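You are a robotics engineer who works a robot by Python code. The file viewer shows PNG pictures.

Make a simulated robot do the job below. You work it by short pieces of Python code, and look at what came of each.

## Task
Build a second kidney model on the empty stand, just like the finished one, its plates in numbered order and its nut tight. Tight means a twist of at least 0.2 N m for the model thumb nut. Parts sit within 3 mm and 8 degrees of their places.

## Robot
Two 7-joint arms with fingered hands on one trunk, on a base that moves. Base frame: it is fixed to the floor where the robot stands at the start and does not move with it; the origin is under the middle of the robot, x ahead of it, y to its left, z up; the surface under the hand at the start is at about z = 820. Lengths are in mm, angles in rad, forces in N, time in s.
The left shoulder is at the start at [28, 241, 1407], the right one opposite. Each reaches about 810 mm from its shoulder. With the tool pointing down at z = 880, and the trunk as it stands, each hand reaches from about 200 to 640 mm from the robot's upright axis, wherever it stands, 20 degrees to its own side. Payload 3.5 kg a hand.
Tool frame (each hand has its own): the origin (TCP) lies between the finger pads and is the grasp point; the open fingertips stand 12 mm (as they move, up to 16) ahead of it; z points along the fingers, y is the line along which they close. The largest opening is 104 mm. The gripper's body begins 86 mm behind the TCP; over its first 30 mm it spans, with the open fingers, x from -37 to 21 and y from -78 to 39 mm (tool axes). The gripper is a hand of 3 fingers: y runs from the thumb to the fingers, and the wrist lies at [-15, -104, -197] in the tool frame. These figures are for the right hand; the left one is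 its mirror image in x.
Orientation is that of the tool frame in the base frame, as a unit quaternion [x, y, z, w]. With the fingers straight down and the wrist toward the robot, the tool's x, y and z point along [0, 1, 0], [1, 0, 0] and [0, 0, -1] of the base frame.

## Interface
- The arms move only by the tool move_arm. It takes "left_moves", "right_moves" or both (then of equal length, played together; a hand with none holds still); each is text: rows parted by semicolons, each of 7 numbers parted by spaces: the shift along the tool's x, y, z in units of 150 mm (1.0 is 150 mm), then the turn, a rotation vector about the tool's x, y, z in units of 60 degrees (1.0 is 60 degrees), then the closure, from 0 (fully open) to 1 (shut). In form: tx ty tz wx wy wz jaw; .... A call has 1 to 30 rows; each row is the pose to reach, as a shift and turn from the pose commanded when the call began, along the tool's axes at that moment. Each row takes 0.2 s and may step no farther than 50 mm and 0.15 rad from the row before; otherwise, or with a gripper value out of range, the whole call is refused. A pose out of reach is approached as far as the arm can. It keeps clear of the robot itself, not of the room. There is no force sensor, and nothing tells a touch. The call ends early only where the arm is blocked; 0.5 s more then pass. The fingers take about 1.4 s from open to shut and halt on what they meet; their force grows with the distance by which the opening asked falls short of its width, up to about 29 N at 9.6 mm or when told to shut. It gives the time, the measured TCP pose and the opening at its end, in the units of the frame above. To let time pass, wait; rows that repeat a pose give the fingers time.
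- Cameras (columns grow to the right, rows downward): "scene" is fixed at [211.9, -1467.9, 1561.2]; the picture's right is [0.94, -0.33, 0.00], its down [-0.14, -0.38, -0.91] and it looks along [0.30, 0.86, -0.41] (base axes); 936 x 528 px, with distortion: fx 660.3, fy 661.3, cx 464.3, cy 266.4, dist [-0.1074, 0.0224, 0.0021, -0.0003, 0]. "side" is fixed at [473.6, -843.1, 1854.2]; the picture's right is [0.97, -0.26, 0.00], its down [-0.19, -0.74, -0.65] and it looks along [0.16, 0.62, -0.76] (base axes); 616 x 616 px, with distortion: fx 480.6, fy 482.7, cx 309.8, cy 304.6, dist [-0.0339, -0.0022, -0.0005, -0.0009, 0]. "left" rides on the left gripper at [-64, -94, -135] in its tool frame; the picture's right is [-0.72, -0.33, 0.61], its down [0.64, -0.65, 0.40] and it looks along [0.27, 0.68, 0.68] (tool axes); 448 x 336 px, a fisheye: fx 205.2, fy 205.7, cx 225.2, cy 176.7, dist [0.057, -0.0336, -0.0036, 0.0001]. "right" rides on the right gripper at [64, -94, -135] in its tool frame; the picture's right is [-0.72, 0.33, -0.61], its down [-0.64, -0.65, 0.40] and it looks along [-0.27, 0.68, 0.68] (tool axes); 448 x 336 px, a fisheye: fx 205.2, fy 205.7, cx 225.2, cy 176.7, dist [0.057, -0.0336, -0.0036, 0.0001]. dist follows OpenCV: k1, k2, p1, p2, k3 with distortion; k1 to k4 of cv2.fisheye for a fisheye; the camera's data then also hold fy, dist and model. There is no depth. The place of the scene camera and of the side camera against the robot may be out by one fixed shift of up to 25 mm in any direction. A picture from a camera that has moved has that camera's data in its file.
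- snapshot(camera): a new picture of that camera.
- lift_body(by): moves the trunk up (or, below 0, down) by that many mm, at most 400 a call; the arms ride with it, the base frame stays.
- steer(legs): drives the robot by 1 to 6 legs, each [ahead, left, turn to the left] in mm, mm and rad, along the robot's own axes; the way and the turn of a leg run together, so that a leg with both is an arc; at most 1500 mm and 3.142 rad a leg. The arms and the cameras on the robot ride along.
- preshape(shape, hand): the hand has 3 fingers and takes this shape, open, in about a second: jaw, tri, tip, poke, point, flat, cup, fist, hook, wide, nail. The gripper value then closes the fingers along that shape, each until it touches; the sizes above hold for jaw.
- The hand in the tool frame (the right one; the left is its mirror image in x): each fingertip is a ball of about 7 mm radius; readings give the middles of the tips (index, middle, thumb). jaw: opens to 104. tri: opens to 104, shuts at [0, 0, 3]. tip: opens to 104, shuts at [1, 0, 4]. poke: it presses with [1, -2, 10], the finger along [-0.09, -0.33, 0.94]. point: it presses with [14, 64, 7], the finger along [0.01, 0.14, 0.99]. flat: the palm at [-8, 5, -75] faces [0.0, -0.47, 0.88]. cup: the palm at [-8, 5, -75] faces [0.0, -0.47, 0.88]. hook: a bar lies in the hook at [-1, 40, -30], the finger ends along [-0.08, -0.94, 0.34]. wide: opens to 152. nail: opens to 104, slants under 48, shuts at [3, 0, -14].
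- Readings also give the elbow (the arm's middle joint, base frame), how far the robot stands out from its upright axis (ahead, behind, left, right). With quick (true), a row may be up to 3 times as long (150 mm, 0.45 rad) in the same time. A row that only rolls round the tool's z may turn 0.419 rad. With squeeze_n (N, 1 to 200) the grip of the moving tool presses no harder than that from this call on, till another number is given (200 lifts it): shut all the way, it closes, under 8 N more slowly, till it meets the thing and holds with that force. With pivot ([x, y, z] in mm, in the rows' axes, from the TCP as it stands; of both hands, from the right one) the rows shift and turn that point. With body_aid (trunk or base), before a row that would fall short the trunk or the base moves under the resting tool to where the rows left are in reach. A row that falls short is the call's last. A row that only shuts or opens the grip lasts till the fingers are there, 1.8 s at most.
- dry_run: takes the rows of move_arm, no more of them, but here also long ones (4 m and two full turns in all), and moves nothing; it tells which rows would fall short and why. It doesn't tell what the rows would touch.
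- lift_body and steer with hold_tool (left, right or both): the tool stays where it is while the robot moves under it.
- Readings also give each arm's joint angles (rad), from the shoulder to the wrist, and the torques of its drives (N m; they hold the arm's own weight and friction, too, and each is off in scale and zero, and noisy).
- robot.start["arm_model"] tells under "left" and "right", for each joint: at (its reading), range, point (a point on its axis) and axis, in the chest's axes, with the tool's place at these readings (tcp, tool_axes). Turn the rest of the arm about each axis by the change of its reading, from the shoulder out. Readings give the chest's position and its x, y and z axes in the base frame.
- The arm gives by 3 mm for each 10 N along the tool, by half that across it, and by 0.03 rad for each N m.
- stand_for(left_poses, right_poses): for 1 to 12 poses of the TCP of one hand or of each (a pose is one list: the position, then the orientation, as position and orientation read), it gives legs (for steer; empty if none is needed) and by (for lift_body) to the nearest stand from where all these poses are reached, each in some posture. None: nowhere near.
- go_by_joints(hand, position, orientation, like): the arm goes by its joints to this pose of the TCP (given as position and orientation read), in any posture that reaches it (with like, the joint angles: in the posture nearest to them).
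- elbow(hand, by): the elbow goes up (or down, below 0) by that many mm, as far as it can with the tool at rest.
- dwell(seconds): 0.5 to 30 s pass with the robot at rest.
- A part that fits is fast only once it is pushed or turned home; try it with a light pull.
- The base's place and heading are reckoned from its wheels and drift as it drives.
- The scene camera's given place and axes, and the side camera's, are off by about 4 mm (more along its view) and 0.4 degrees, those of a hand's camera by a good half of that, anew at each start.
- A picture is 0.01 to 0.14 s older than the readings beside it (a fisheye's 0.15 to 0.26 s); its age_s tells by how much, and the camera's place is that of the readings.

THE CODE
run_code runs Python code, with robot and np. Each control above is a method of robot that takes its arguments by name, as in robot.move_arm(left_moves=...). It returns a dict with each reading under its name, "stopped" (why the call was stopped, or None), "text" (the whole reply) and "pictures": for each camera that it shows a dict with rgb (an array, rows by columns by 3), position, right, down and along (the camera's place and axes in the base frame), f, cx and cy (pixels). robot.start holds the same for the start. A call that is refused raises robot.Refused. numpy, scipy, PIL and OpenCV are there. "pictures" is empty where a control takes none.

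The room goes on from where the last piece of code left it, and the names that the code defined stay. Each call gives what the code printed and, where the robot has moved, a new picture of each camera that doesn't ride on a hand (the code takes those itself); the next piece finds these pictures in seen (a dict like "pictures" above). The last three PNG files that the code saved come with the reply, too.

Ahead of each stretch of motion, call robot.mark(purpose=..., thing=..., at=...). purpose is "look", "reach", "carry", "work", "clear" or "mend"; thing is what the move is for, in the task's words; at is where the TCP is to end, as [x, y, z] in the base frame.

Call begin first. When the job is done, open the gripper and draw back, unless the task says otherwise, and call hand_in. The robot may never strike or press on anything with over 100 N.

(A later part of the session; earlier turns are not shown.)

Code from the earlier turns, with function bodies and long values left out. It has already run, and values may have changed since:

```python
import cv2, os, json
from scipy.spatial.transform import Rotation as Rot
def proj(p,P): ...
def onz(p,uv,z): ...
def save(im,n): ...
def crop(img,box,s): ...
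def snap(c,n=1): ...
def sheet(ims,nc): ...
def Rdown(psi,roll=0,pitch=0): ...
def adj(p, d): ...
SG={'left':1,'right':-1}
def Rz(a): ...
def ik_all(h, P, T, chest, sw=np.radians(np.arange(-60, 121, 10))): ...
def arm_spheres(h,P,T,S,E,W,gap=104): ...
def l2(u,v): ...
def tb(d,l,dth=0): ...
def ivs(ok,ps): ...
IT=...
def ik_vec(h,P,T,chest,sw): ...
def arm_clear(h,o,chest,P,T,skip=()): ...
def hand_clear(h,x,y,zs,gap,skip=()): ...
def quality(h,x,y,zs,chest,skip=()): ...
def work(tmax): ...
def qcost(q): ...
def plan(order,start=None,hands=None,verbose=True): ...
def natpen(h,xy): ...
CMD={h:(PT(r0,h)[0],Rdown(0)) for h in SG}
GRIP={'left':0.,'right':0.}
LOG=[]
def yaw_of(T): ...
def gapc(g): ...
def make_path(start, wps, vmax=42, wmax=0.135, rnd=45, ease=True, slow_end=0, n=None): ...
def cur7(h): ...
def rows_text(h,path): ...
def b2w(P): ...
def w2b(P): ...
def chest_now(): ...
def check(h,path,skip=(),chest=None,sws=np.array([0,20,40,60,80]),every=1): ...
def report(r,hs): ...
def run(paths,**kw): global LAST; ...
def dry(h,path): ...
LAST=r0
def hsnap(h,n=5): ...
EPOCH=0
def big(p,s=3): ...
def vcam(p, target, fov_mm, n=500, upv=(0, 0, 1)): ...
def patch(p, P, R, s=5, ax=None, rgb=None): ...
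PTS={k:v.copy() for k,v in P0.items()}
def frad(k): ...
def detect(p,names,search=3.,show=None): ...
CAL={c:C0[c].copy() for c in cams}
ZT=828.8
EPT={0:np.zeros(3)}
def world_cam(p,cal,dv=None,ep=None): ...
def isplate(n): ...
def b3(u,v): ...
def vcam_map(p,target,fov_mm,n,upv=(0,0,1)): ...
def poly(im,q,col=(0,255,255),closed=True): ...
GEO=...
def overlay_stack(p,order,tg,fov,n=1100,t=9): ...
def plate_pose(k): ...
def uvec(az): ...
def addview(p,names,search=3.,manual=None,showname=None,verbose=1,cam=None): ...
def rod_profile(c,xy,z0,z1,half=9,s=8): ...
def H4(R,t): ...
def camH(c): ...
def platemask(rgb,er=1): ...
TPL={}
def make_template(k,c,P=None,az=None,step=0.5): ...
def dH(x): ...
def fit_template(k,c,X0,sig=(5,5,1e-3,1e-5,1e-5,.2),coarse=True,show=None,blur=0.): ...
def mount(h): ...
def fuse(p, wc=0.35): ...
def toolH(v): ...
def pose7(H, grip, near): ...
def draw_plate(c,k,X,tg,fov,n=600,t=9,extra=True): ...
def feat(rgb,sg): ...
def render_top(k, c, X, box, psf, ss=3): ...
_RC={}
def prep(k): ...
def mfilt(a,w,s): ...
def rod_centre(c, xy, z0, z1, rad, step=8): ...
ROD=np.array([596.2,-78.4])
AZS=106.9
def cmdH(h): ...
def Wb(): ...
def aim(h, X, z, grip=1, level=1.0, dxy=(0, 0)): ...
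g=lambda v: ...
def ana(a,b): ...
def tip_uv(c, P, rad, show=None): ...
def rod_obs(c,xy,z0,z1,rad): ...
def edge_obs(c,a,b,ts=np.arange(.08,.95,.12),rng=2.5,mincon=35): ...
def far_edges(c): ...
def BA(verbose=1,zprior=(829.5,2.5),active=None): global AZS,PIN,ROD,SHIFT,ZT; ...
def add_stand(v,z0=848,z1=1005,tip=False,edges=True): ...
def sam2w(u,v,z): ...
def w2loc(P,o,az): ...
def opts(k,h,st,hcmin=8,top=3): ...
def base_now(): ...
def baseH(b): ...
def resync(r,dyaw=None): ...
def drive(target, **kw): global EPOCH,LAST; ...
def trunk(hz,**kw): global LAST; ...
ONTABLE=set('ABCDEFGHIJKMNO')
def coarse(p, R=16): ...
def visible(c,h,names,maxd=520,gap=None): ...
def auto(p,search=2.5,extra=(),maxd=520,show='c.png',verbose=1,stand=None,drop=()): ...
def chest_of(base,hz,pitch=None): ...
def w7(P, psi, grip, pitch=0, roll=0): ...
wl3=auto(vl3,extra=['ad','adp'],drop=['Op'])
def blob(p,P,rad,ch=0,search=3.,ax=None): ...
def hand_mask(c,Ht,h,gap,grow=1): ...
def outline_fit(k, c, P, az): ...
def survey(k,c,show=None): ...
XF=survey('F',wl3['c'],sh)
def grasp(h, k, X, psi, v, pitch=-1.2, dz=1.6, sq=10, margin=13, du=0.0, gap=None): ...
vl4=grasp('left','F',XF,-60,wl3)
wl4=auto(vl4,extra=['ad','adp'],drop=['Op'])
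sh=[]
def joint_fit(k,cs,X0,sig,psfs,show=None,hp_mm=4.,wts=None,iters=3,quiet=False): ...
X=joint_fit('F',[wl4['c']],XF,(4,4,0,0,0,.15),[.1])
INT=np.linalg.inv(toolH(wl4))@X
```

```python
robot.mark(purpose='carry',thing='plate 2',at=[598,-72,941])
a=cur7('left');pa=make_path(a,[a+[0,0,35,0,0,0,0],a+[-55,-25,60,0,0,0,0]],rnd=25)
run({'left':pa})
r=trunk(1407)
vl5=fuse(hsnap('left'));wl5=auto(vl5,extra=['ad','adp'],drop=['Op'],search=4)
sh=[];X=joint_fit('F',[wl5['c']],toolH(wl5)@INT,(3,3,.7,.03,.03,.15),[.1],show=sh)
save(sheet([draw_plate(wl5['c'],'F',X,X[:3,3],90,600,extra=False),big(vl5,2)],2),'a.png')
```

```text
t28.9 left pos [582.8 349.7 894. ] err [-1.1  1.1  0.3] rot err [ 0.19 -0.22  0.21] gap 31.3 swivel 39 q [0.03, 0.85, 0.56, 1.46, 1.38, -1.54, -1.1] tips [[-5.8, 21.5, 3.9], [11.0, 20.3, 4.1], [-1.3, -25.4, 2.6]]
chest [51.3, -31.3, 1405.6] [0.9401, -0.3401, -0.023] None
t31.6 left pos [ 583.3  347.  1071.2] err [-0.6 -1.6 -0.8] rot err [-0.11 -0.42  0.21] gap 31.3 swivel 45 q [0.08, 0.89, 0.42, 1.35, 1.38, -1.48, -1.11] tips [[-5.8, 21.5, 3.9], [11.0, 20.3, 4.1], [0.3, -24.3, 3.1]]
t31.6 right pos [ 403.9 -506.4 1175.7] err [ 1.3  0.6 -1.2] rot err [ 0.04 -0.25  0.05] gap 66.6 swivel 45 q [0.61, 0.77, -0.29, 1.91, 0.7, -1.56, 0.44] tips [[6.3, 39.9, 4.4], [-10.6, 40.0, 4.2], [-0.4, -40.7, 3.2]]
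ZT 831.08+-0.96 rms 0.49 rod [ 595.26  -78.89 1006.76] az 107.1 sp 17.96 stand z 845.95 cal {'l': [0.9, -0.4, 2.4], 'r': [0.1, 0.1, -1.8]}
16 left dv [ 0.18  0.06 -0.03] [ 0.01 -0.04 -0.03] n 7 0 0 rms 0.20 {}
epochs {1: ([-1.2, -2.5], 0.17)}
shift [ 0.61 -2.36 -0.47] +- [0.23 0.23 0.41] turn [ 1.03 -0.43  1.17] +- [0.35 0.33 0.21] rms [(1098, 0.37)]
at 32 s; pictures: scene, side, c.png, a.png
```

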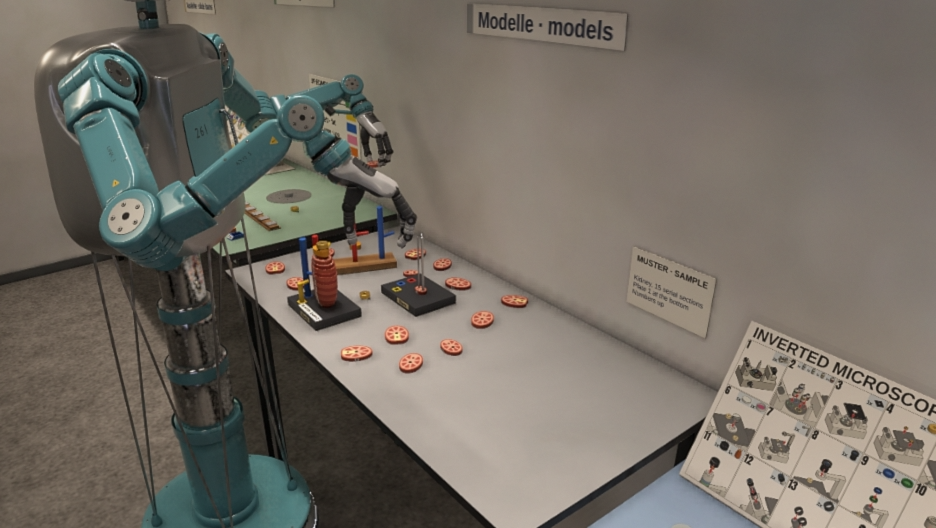

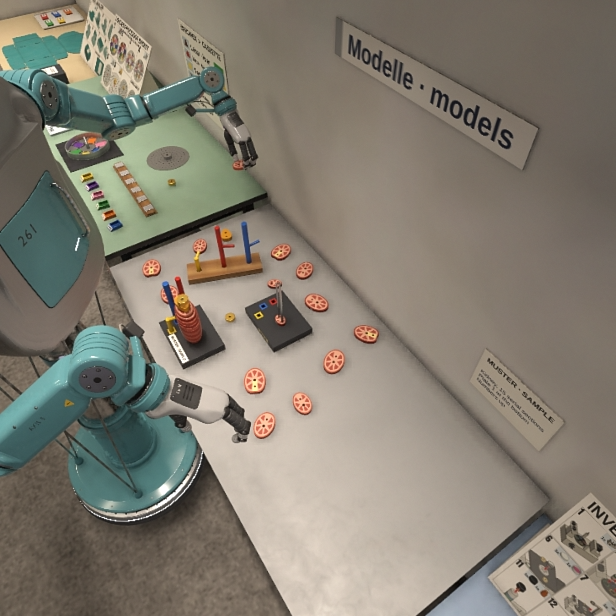

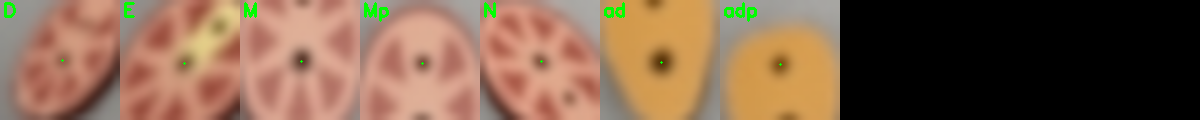

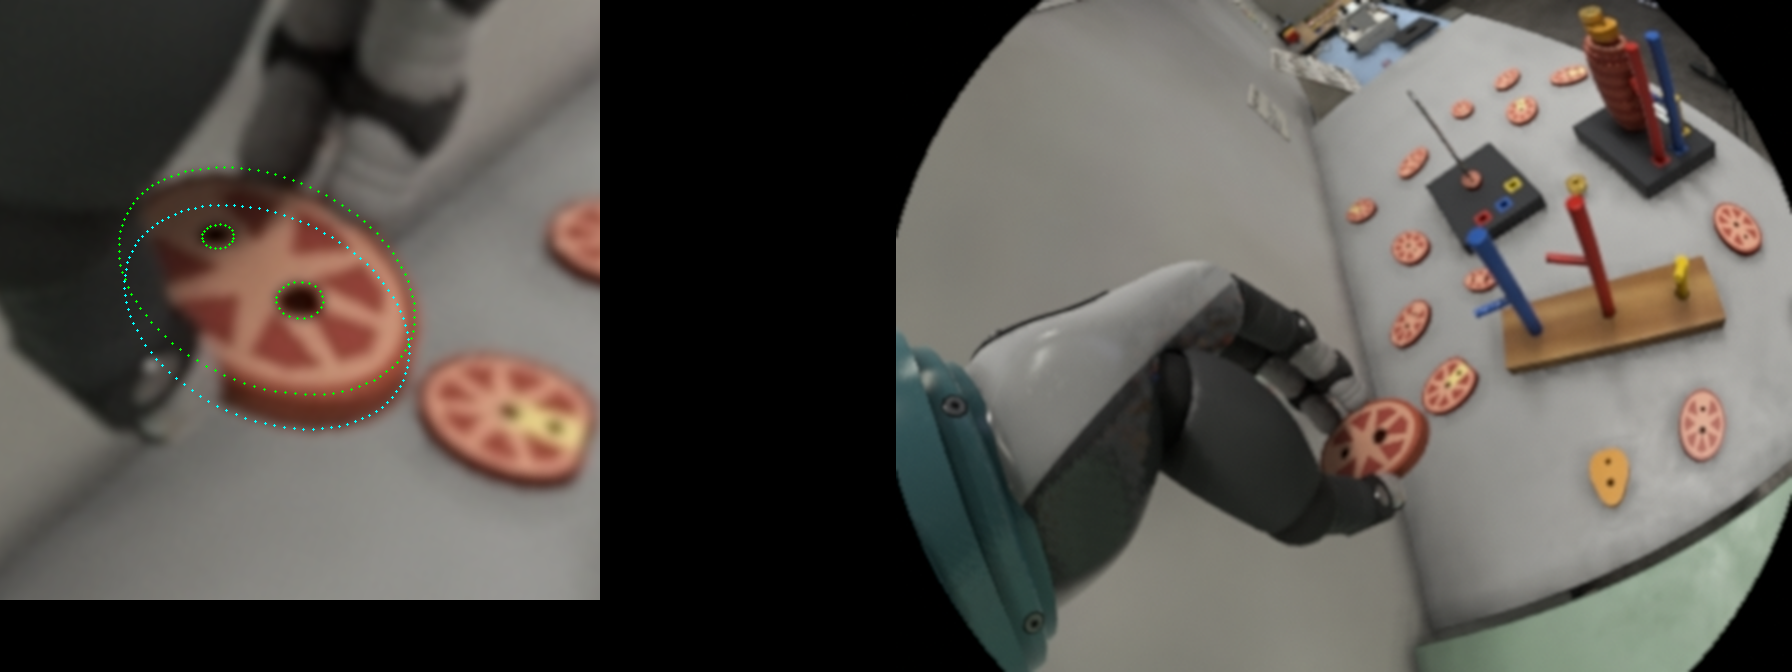

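```python
INT=np.linalg.inv(toolH(wl5))@X
r=drive(np.array(tb(35,-160,-22)))
def relocate(extra=('ad','adp'),drop=('Op',),hands=('right','left')):
    out={}
    for h in hands:
        p=fuse(hsnap(h))
        try:
            d,s=coarse(p);print(h,'coarse',d,round(float(s),2))
        except Exception as e: print(h,'no plates');continue
        if not out or np.abs(d).max()>2: EPT[EPOCH][:2]+=d
        out[h]=auto(p,search=3.5,extra=extra,drop=drop,show=h[0]+'.png',verbose=len(out)+1 if h==hands[-1] else 0,maxd=600)
    return out
ww=relocate();save(np.hstack([big(ww[h]['p'],2) for h in ww]),'a.png')
```

```text
leg [ 62.1 -97.8] 0.28 base [82.1, -132.1, -0.067] target [ 8.32230e+01 -1.41064e+02 -6.60000e-02] None
t33.3 left pos [ 499.5  376.1 1073. ] err [0. 0. 0.] rot err [ 0.14 -0.43 -0.03] gap 31.3 swivel 45 q [0.08, 0.89, 0.42, 1.35, 1.38, -1.48, -1.1] tips [[-5.8, 21.5, 3.9], [11.0, 20.3, 4.1], [0.3, -24.3, 3.1]]
t33.3 right pos [ 560.8 -496.8 1176.4] err [0. 0. 0.] rot err [ 0.15 -0.33 -0.19] gap 66.6 swivel 45 q [0.61, 0.77, -0.29, 1.91, 0.7, -1.56, 0.44] tips [[6.3, 39.9, 4.4], [-10.6, 40.0, 4.2], [-0.4, -40.7, 3.2]]
right coarse [0. 1.] 0.16
left coarse [ 2. -2.] 0.16
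ZT 831.00+-0.95 rms 0.48 rod [ 595.38  -78.8  1006.78] az 107.1 sp 17.97 stand z 845.89 cal {'l': [0.8, -0.4, 2.5], 'r': [0.1, -0.0, -1.8]}
17 right dv [-0.    0.22  0.09] [ 0.08 -0.    0.02] n 5 0 0 rms 0.21 {}
18 left dv [ 0.   -0.22 -0.29] [-0.02 -0.   -0.03] n 8 0 0 rms 0.37 {}
epochs {1: ([-1.0, -2.3], 0.18), 2: ([-0.6, -2.0], 0.05)}
at 33 s; pictures: scene, side, r.png, l.png, a.png
```

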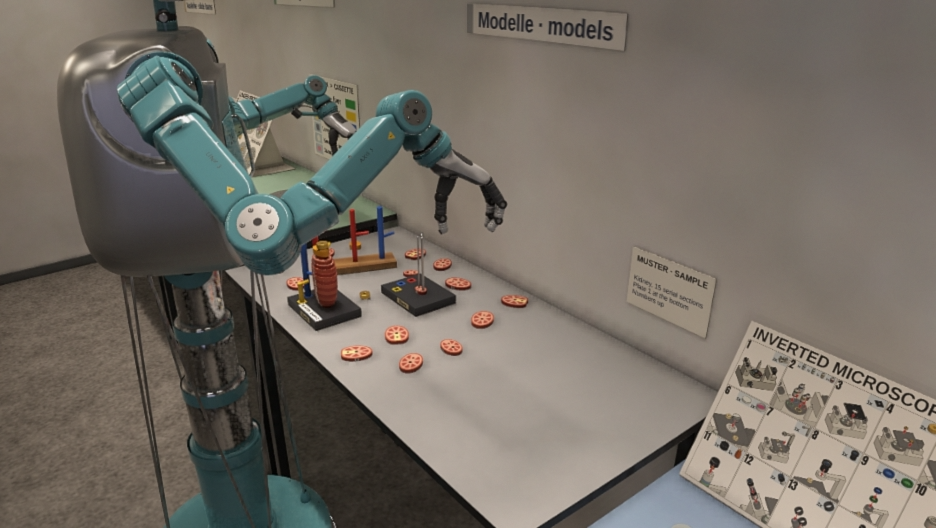

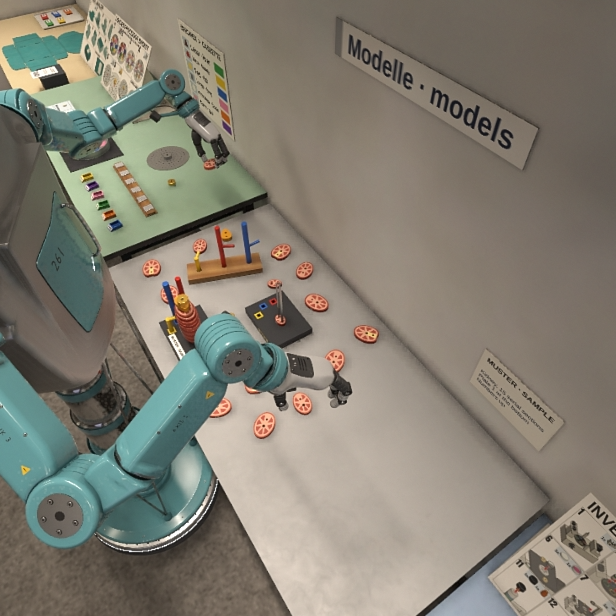

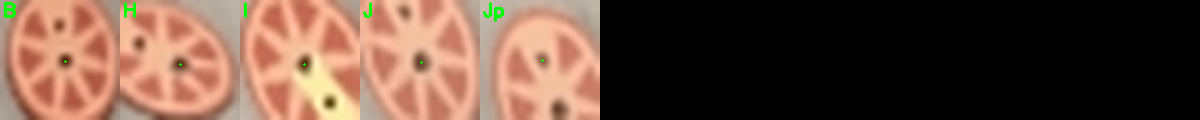

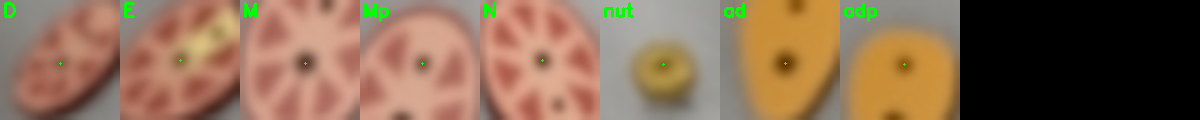

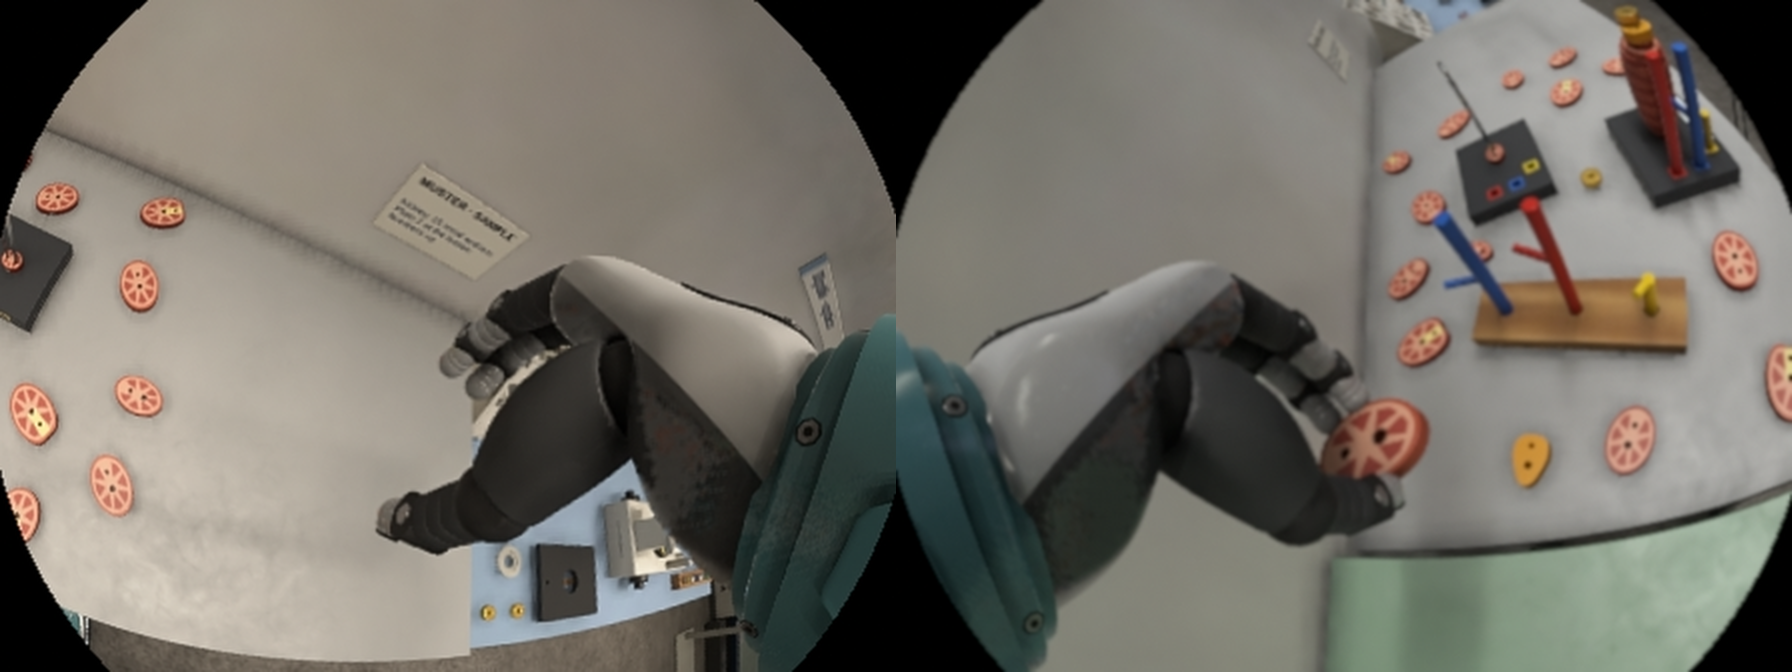

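```python
RT=PTS['rt'][2]+2.8
def place7(h,INT,z,near):
    return pose7(np.linalg.inv(Wb())@H4(Rz(np.radians(AZS)),[*ROD,z])@np.linalg.inv(INT),1,near)
def arm_gap(pl,pr):
    # least room between the two arms at the ends of two paths
    sp=[]
    for h,w in(('left',pl),('right',pr)):
        T=Rdown(*w[3:6]);o=ik_all(h,w[:3],T,chest_now(),np.radians([30]));sp.append(arm_spheres(h,w[:3],T,o['S'],o['E'][0],o['W'],70))
    return (np.linalg.norm(sp[0][:,None,:3]-sp[1][None,:,:3],axis=-1)-sp[0][:,None,3]-sp[1][None,:,3]).min()
tg=place7('left',INT,RT+9+45,30);print(tg.round(1))
pa=make_path(cur7('left'),[tg],slow_end=3);check('left',pa,every=3);print(arm_gap(tg,cur7('right')))
r=run({'left':pa})
vl6=fuse(hsnap('left'));save(big(vl6),'a.png')
```

```text
[ 5.9620e+02 -6.8600e+01  1.0658e+03  2.9300e+01 -6.0000e-01 -2.0000e+00
  1.0000e+00]
0 [503, 361, 1073, -42] d476 hand 145 wall mar [0.1, 0.28, 0.5, 0.73, 0.96] arm [227, 240, 243, 245, 244] torso 297
3 [526, 255, 1071, -24] d395 hand 91 blue mar [0.26, 0.44, 0.67, 0.67, 0.67] arm [168, 211, 236, 269, 275] torso 277
6 [551, 140, 1069, -5] d350 hand 70 blue mar [0.43, 0.46, 0.46, 0.46, 0.46] arm [132, 196, 218, 228, 241] torso 216
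9 [576, 25, 1067, 14] d375 hand 98 pin mar [0.35, 0.37, 0.37, 0.43, 0.54] arm [104, 142, 191, 219, 241] torso 184
12 [595, -64, 1066, 29] d439 hand 50 rod mar [0.2, 0.24, 0.2, 0.23, 0.34] arm [97, 112, 155, 201, 230] torso 176
13 [596, -69, 1066, 29] d444 hand 49 rod mar [0.19, 0.24, 0.2, 0.23, 0.33] arm [98, 112, 154, 202, 230] torso 175
237.7444363434447
t36.5 left pos [ 596.7  -69.3 1063.5] err [ 0.5 -0.7 -2.3] rot err [ 0.3  -0.49  0.23] gap 0.0 swivel 18 q [0.55, -0.02, -0.63, 1.6, -0.35, -1.75, 1.08] tips [[-6.0, 5.4, 4.6], [11.6, 5.1, 5.2], [-0.1, -8.4, 3.8]]
at 36 s; pictures: scene, side, a.png
```

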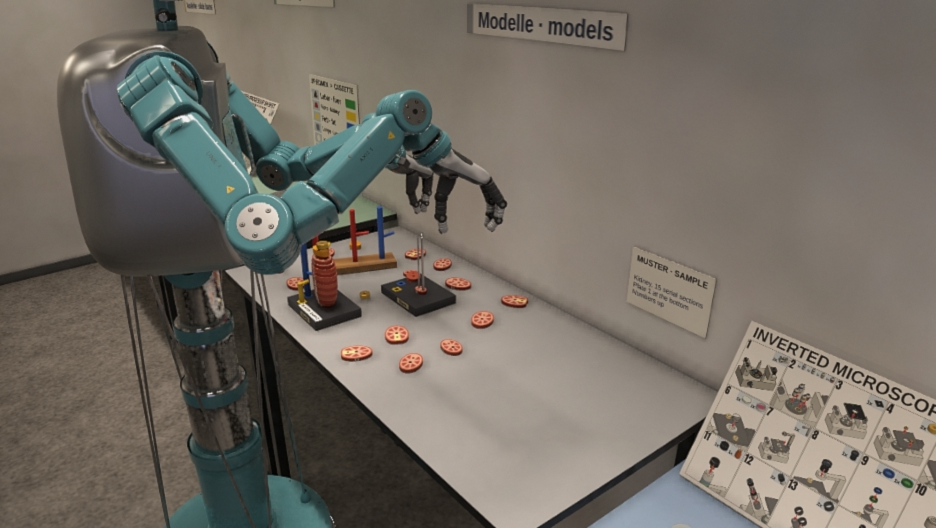

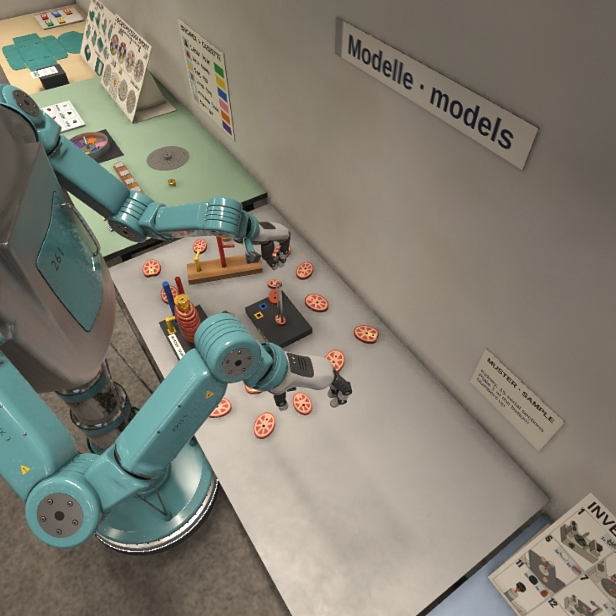

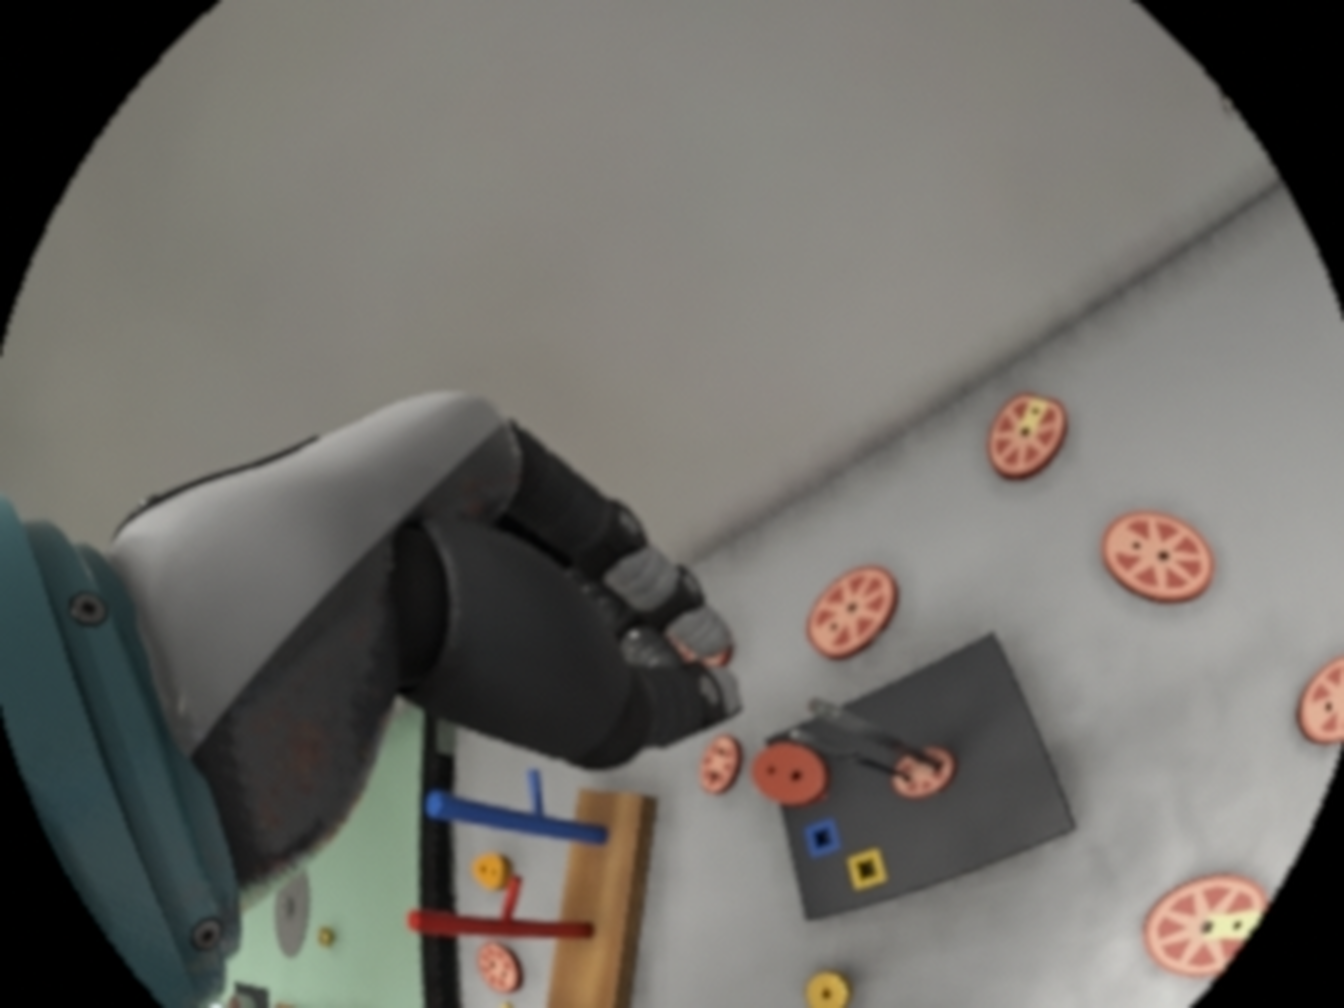

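```python
w18=ww['left']
X=joint_fit('F',[w18['c']],toolH(w18)@INT,(3,3,1.5,.05,.05,.15),[.1])
bx=(205,175,285,265)
g=lambda v:np.log(crop(v['rgb'],bx,6).astype(float).mean(-1)+10)
save(sheet([crop(v['rgb'],bx,6) for v in(vl4,vl5,w18['p'])]+[ana(g(vl4),g(vl5)),ana(g(vl5),g(w18['p']))],3),'a.png')
wl6=auto(vl6,extra=['ys','bs'],drop=['Op'],stand=dict(z0=875,z1=1005,tip=True))
sd_=adj(snap('side',3),CAL['side']);sc=adj(snap('scene',3),CAL['scene'])
save(sheet([vcam(wl6['c'],[595,10,853],110,600),vcam(sd_,[595,0,853],160,600),vcam(sc,[595,0,853],160,600)],3),'b.png')
```

```text
shift [-0.01  0.08  0.1 ] +- [0.26 0.27 0.47] turn [0.48 0.03 0.3 ] +- [0.34 0.34 0.2 ] rms [(1160, 0.28)]
tip [0.2  0.45] 0.55
ZT 831.10+-0.95 rms 0.48 rod [ 595.63  -79.57 1006.9 ] az 107.3 sp 17.99 stand z 846.03 cal {'l': [1.2, -1.0, 2.9], 'r': [0.7, 0.4, -1.7]}
19 left dv [ 0.29  0.18 -0.23] [ 0.  -0.1 -0. ] n 8 11 9 rms 0.46 {}
epochs {1: ([-0.4, -2.1], 0.17), 2: ([0.2, -1.7], 0.05)}
at 36 s; pictures: a.png, c.png, b.png
```

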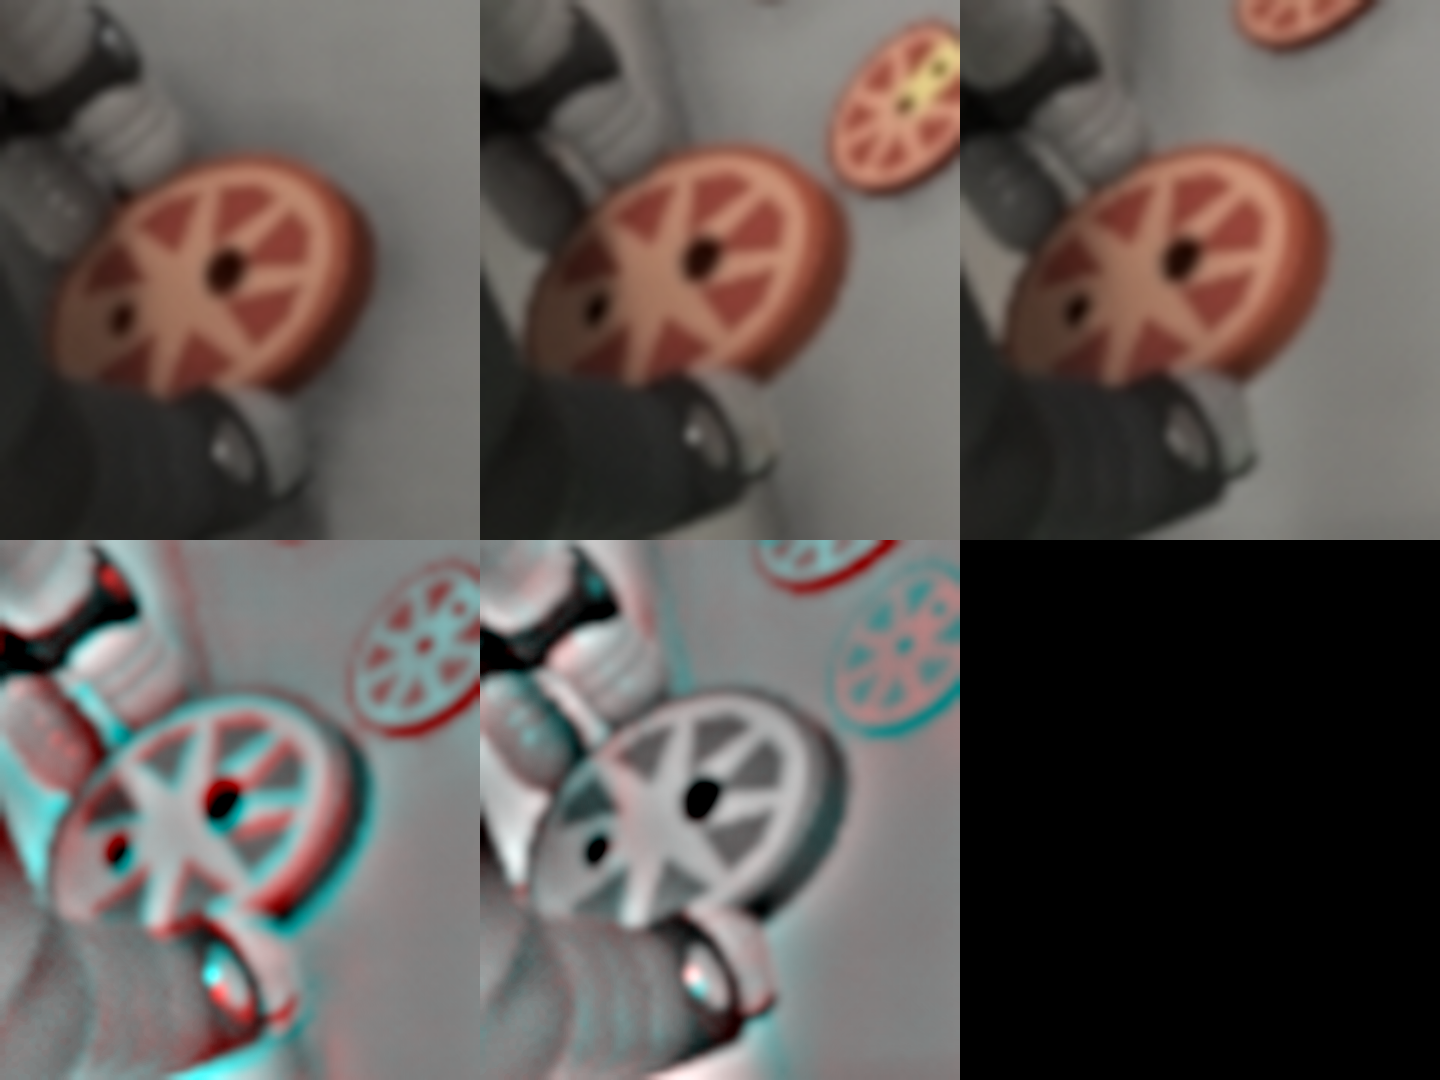

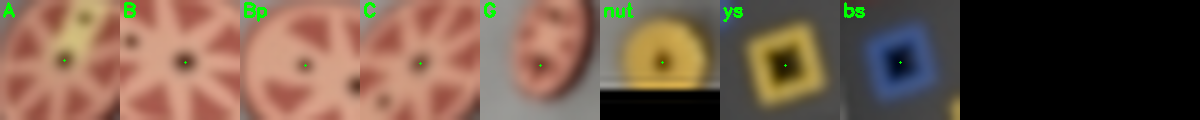

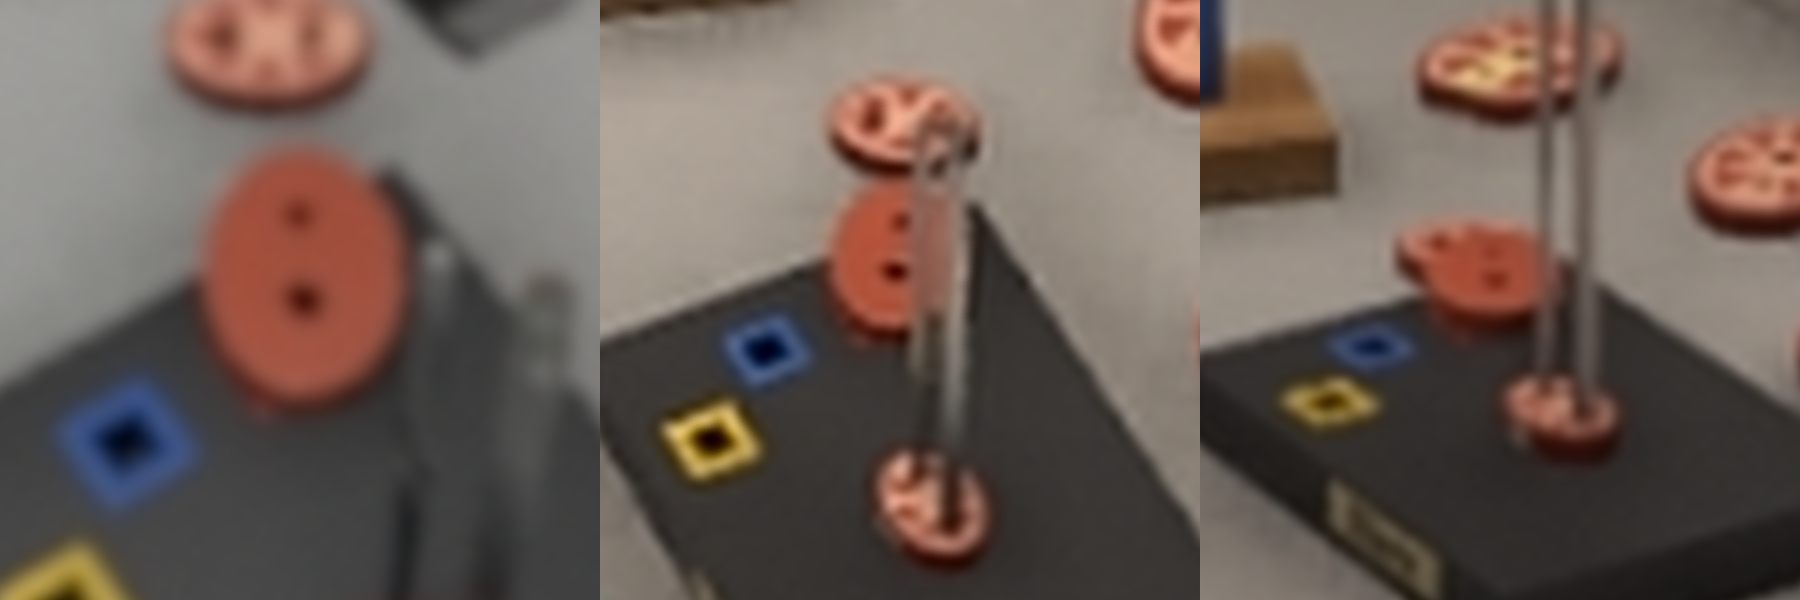

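```python
def handview(c,Ht,tips,R=45,s=9,off=20):
    o=Ht[:3,3]+[0,0,off];im=vcam(c,o,2*R,2*R*s).copy();f,_=vcam_map(c,o,2*R,2*R*s)
    for t in tips:
        q=f(Ht[:3,:3]@t+Ht[:3,3]);cv2.circle(im,tuple(np.round(q).astype(int)),7*s,(0,255,0),1,cv2.LINE_AA)
    return im
Hl=toolH(wl6);Hr=toolH(ww['right'])
save(sheet([handview(sc,Hl,LAST['left_fingertips']),handview(sc,Hr,LAST['right_fingertips'],60,7),handview(wl6['c'],Hl,LAST['left_fingertips'],off=5),handview(ww['right']['c'],Hr,LAST['right_fingertips'],60,7,off=5)],2),'a.png')
ZS=PTS['ys'][2]
for c in(wl6['c'],sd_):
    f,inv=vcam_map(c,[595,10,853] if c is wl6['c'] else [595,0,853],110 if c is wl6['c'] else 160,600)
    for uv in([(302,300),(299,214)] if c is wl6['c'] else[(297,270)]):
        P=onz(c,inv(uv),ZS+9);print(P.round(1),w2loc(P,ROD,AZS).round(1))
```

```text
[595.1   8.7 855. ] [ 84.4 -25.7 855. ]
[599.6  26.5 855. ] [100.1 -35.3 855. ]
[595.6   8.7 855. ] [ 84.3 -26.2 855. ]
at 36 s; pictures: a.png
```

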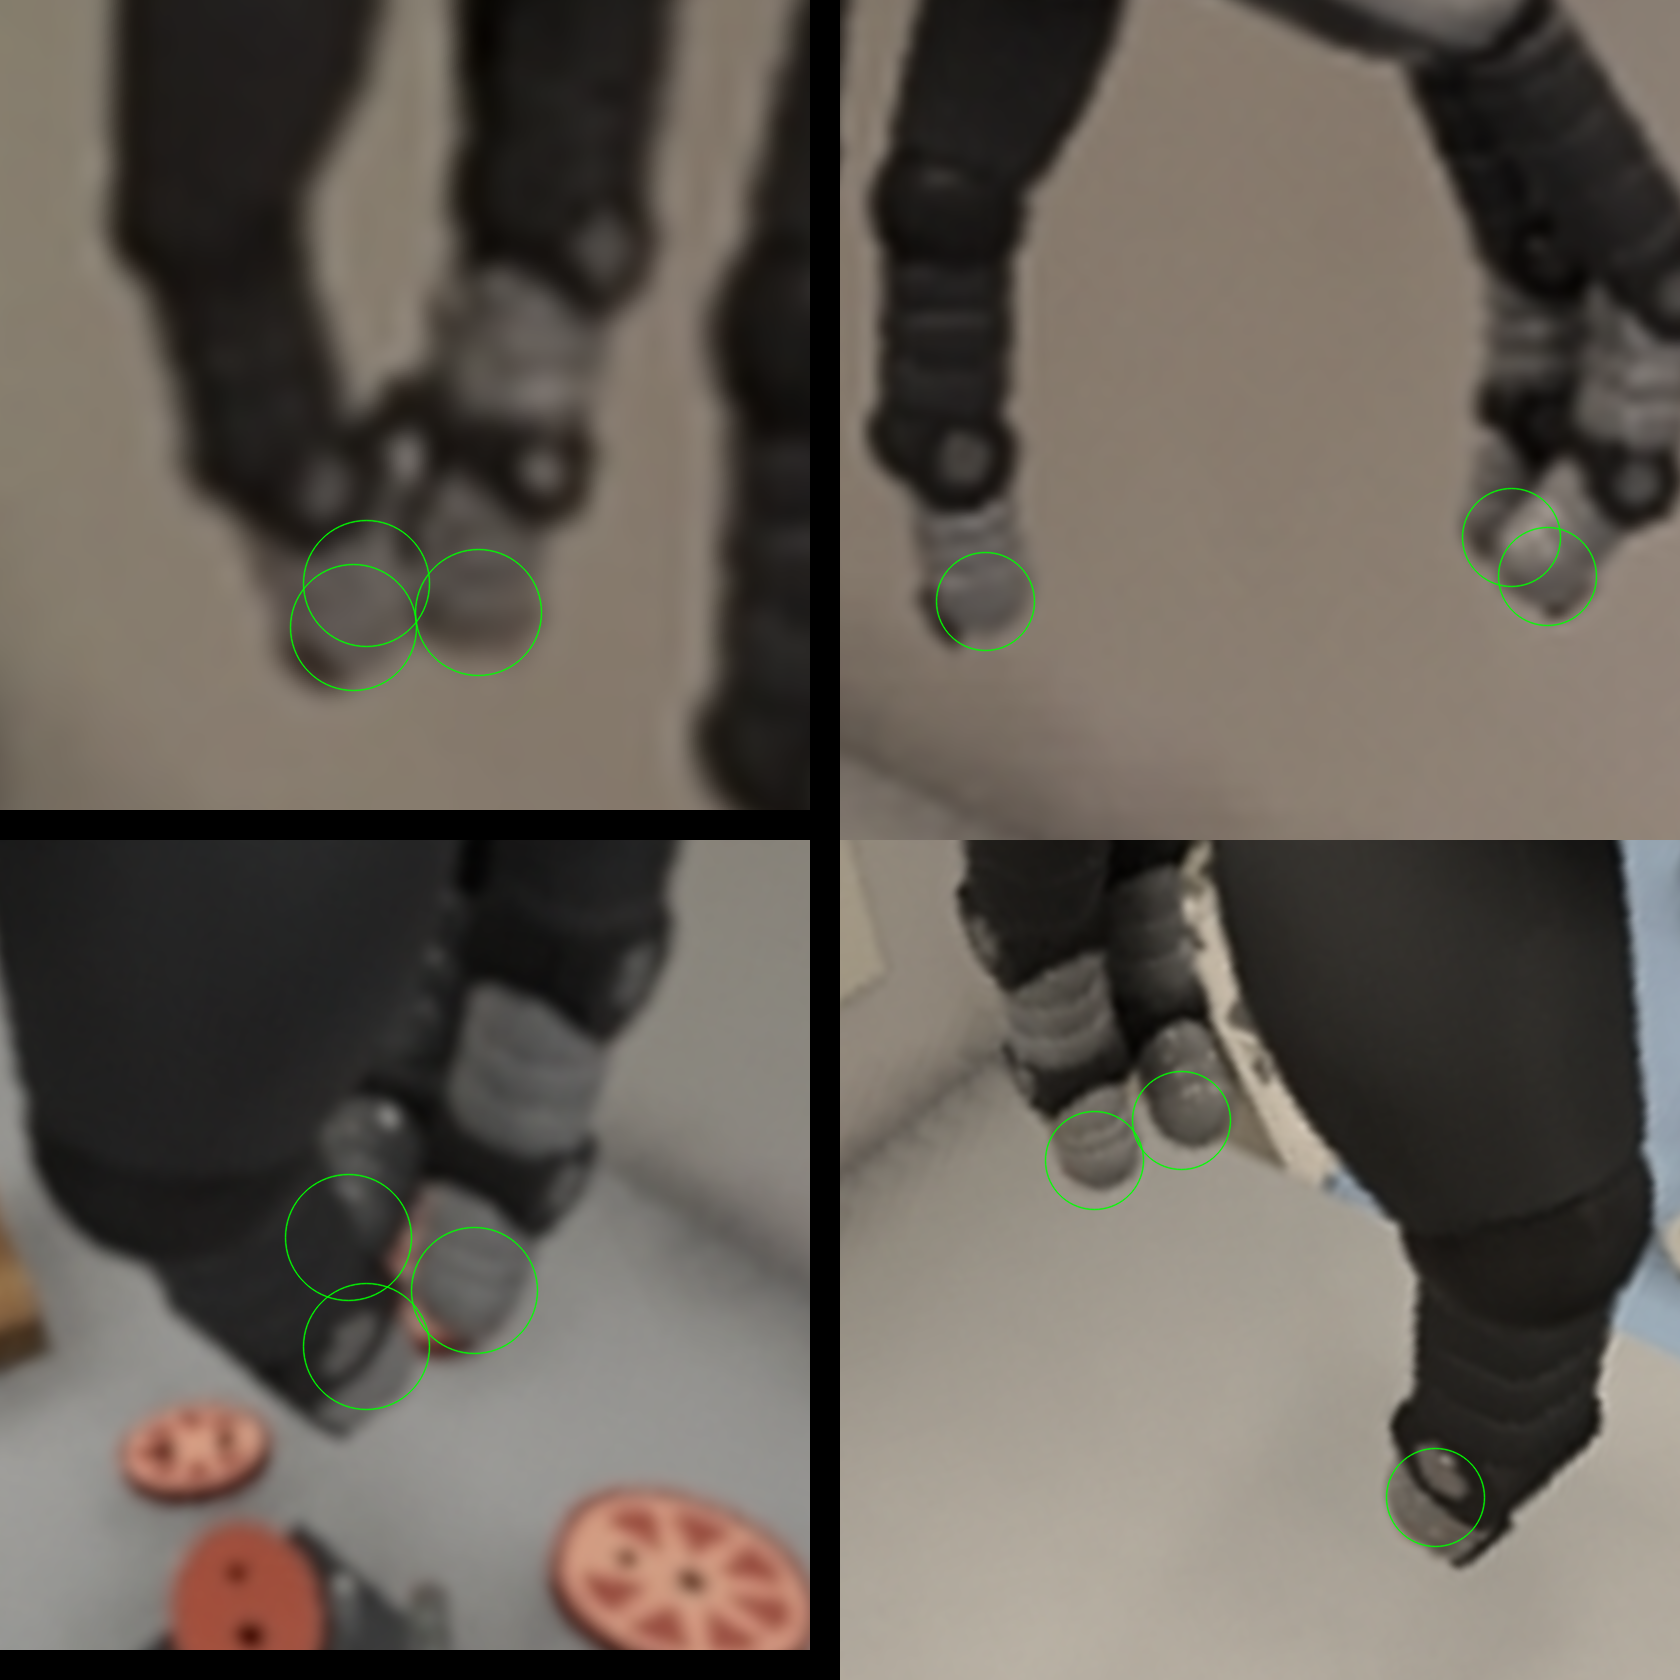

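```python
GEO['Fu']=GEO['F'];PTS['fu']=np.array([595.3,8.7,ZS+9]);PTS['fup']=np.array([599.6,26.3,ZS+9])
azu=76.;Cu=PTS['fu']+7.8*uvec(azu)
a=cur7('left');w=w7(np.r_[Cu[:2],ZS+33],azu-90,gapc(54),-1.2)
pa=make_path(a,[np.r_[w[:2],1040,w[3:]],w],slow_end=3,rnd=60);check('left',pa)
check('left',(w-[0,0,24,0,0,0,0])[None])
# hand-over search
SW=np.array([[0,1,0],[1,0,0],[0,0,-1.]])
ch=chest_now();Rb=Rz(base_now()[2]);res=[]
def best_sw(h,P,T,ch):
    o=ik_vec(h,P[None],T[None],ch,np.radians(np.arange(0,81,10)));cl,ct=arm_clear(h,o,ch,P[None],T[None]);q=np.minimum(np.minimum(o['mar'][0],ct[0]/100),cl[0]/100)-np.abs(np.arange(9)-3)*.02;i=q.argmax()
    return min(q[i],(575-o['d'][0])/100),i*10,o['q'][0,i],o['E'][0,i],o['S'],o['W'][0]
for fx in(380,430,480):
  for fy in(-60,0,60):
    for z in(1100,1170,1240):
      for tilt in(-30,0,30):
        for yw in(-20,0,20):
          for spin in(15,30,45,60,75):
            P=np.r_[base_now()[:2],0]+Rb@[fx,fy,z]
            Tl=Rb@Rz(np.radians(yw))@Rot.from_euler('x',tilt,degrees=True).as_matrix()@np.array([[0,0,-1.],[1,0,0],[0,-1,0]]).T@Rz(np.radians(spin))
            ql=best_sw('left',P,Tl,ch)
            if ql[0]<.3: continue
            qr=best_sw('right',P,Tl@SW,ch);res.append((round(float(min(ql[0],qr[0])),2),fx,fy,z,tilt,yw,spin,ql[1],qr[1],ql[2].round(1).tolist(),qr[2].round(1).tolist()))
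for x in sorted(res)[::-1][:10]: print(x)
```

```text
0 [596, -63, 1064, 27] d439 hand 49 rod mar [0.21, 0.27, 0.23, 0.26, 0.37] arm [96, 112, 156, 201, 229] torso 177
1 [596, -52, 1061, 21] d429 hand 49 rod mar [0.24, 0.32, 0.29, 0.33, 0.43] arm [95, 115, 161, 199, 227] torso 180
2 [596, -38, 1057, 14] d419 hand 52 rod mar [0.28, 0.4, 0.38, 0.43, 0.53] arm [95, 120, 168, 200, 228] torso 185
3 [597, -24, 1053, 7] d411 hand 58 pin mar [0.31, 0.47, 0.48, 0.53, 0.64] arm [97, 127, 175, 205, 231] torso 189
4 [597, -10, 1048, 0] d407 hand 65 pin mar [0.34, 0.54, 0.57, 0.64, 0.72] arm [100, 135, 181, 207, 231] torso 195
5 [597, 4, 1041, -7] d407 hand 69 pin mar [0.36, 0.6, 0.66, 0.72, 0.72] arm [104, 144, 186, 203, 224] torso 204
6 [597, 15, 1012, -13] d420 hand 63 pin mar [0.38, 0.64, 0.78, 0.78, 0.78] arm [109, 145, 172, 182, 195] torso 210
7 [597, 17, 973, -14] d440 hand 61 pin mar [0.39, 0.63, 0.85, 0.88, 0.88] arm [106, 131, 150, 155, 163] torso 207
8 [597, 17, 935, -14] d462 hand 53 pin mar [0.39, 0.62, 0.82, 0.98, 1.0] arm [95, 111, 126, 127, 133] torso 201
9 [597, 17, 902, -14] d482 hand 47 stand mar [0.39, 0.6, 0.79, 0.94, 1.02] arm [79, 93, 105, 106, 110] torso 191
10 [597, 17, 884, -14] d494 hand 28 stand mar [0.39, 0.59, 0.77, 0.91, 0.98] arm [69, 84, 95, 94, 97] torso 183
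11 [597, 17, 879, -14] d497 hand 23 stand mar [0.39, 0.59, 0.76, 0.9, 0.97] arm [67, 81, 92, 91, 94] torso 181
0 [597, 17, 855, -14] d513 hand 0 stand mar [0.39, 0.57, 0.73, 0.86, 0.92] arm [56, 70, 80, 79, 80] torso 168
(0.83, 430, 60, 1100, 30, -20, 15, np.int64(50), np.int64(70), [0.4, 0.6, -0.6, 1.6, 1.9, -0.8, -0.2], [0.7, 0.5, -1.5, 1.6, -1.8, -0.2, -0.8])
(0.83, 430, 0, 1100, 30, -20, 15, np.int64(50), np.int64(40), [0.5, 0.5, -0.8, 1.6, 1.8, -0.7, -0.1], [0.2, 0.5, -0.7, 1.7, 1.9, -0.4, 1.4])
(0.82, 430, -60, 1100, 30, -20, 15, np.int64(60), np.int64(40), [0.7, 0.5, -1.1, 1.5, 1.9, -0.4, -0.0], [0.1, 0.5, -0.5, 1.7, 2.0, -0.6, 1.4])
(0.8, 430, 60, 1170, 30, 0, 60, np.int64(30), np.int64(70), [0.3, 0.4, -0.3, 1.7, 1.9, -1.0, -0.9], [0.7, 0.5, -1.4, 1.6, -2.0, -0.4, -1.2])
(0.8, 430, 60, 1100, 30, -20, 30, np.int64(40), np.int64(60), [0.4, 0.5, -0.5, 1.4, 2.0, -1.0, -0.6], [0.5, 0.5, -1.4, 1.6, -1.6, -0.3, -1.3])
(0.79, 480, 60, 1240, 30, 0, 60, np.int64(30), np.int64(70), [0.5, 0.4, -0.3, 1.6, 1.9, -1.0, -0.7], [0.9, 0.5, -1.4, 1.6, -1.9, -0.3, -1.2])
(0.79, 480, 60, 1170, 30, -20, 15, np.int64(50), np.int64(50), [0.6, 0.6, -0.7, 1.5, 1.9, -0.9, -0.1], [0.6, 0.4, -1.0, 1.7, 1.4, -0.2, 2.2])
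(0.79, 480, -60, 1170, 0, 0, 15, np.int64(80), np.int64(50), [0.9, 0.5, -1.6, 1.5, -1.8, -0.5, -2.1], [0.7, 0.6, -0.7, 1.7, 1.5, -1.1, 2.0])
(0.78, 480, 60, 1240, 30, 0, 75, np.int64(30), np.int64(70), [0.6, 0.4, -0.3, 1.5, 2.1, -1.1, -1.0], [0.8, 0.5, -1.4, 1.6, -1.8, -0.5, -1.5])
(0.78, 480, 60, 1170, 30, -20, 30, np.int64(40), np.int64(60), [0.6, 0.5, -0.5, 1.4, 2.0, -1.1, -0.4], [0.7, 0.5, -1.3, 1.7, -1.0, -0.2, -1.9])
at 36 s; pictures: none, as the robot has not moved
```

```python
robot.mark(purpose='mend',thing='plate 2, fallen face down on the stand',at=[597,17,854])
r=run({'left':pa})
vl7=fuse(hsnap('left'));save(big(vl7),'a.png')
wl7=auto(vl7,extra=['ys','bs'],drop=['Op'],stand=dict(z0=875,z1=960))
c=wl7['c'];sh=[]
a_=onz(c,blob(c,PTS['fu'],3.5)[0],ZS+9);b_=onz(c,blob(c,PTS['fup'],2.5)[0],ZS+9);print(a_,b_,np.linalg.norm(a_-b_),np.degrees(np.arctan2(*(b_-a_)[1::-1])))
print('actual-cmd',(toolH(wl7)[:3,3]-b2w(CMD['left'][0])).round(2))
```

```text
t39.4 left pos [597.9  18.  877.9] err [ 0.9  0.6 -1.1] rot err [ 0.35 -0.39 -0.07] gap 52.9 swivel 39 q [0.37, 0.35, -0.64, 1.3, 0.23, -0.78, 0.41] tips [[-6.2, 33.9, 3.7], [10.5, 34.7, 4.1], [0.1, -35.5, 3.0]]
ZT 831.13+-0.94 rms 0.49 rod [ 595.92  -79.39 1006.57] az 107.5 sp 18.02 stand z 845.87 cal {'l': [1.1, -1.4, 3.1], 'r': [0.6, 0.1, -1.5]}
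20 left dv [ 0.59 -0.79  0.42] [ 0.04 -0.08 -0.03] n 9 7 14 rms 0.42 {}
epochs {1: ([-0.5, -2.0], 0.17), 2: ([0.4, -2.1], 0.04)}
[595.09366847   8.46711425 855.02837368] [599.329067    26.05613207 855.02837368] 18.091770188200222 76.46104817009903
actual-cmd [ 0.82 -0.3  -0.46]
at 39 s; pictures: scene, side, a.png, c.png
```

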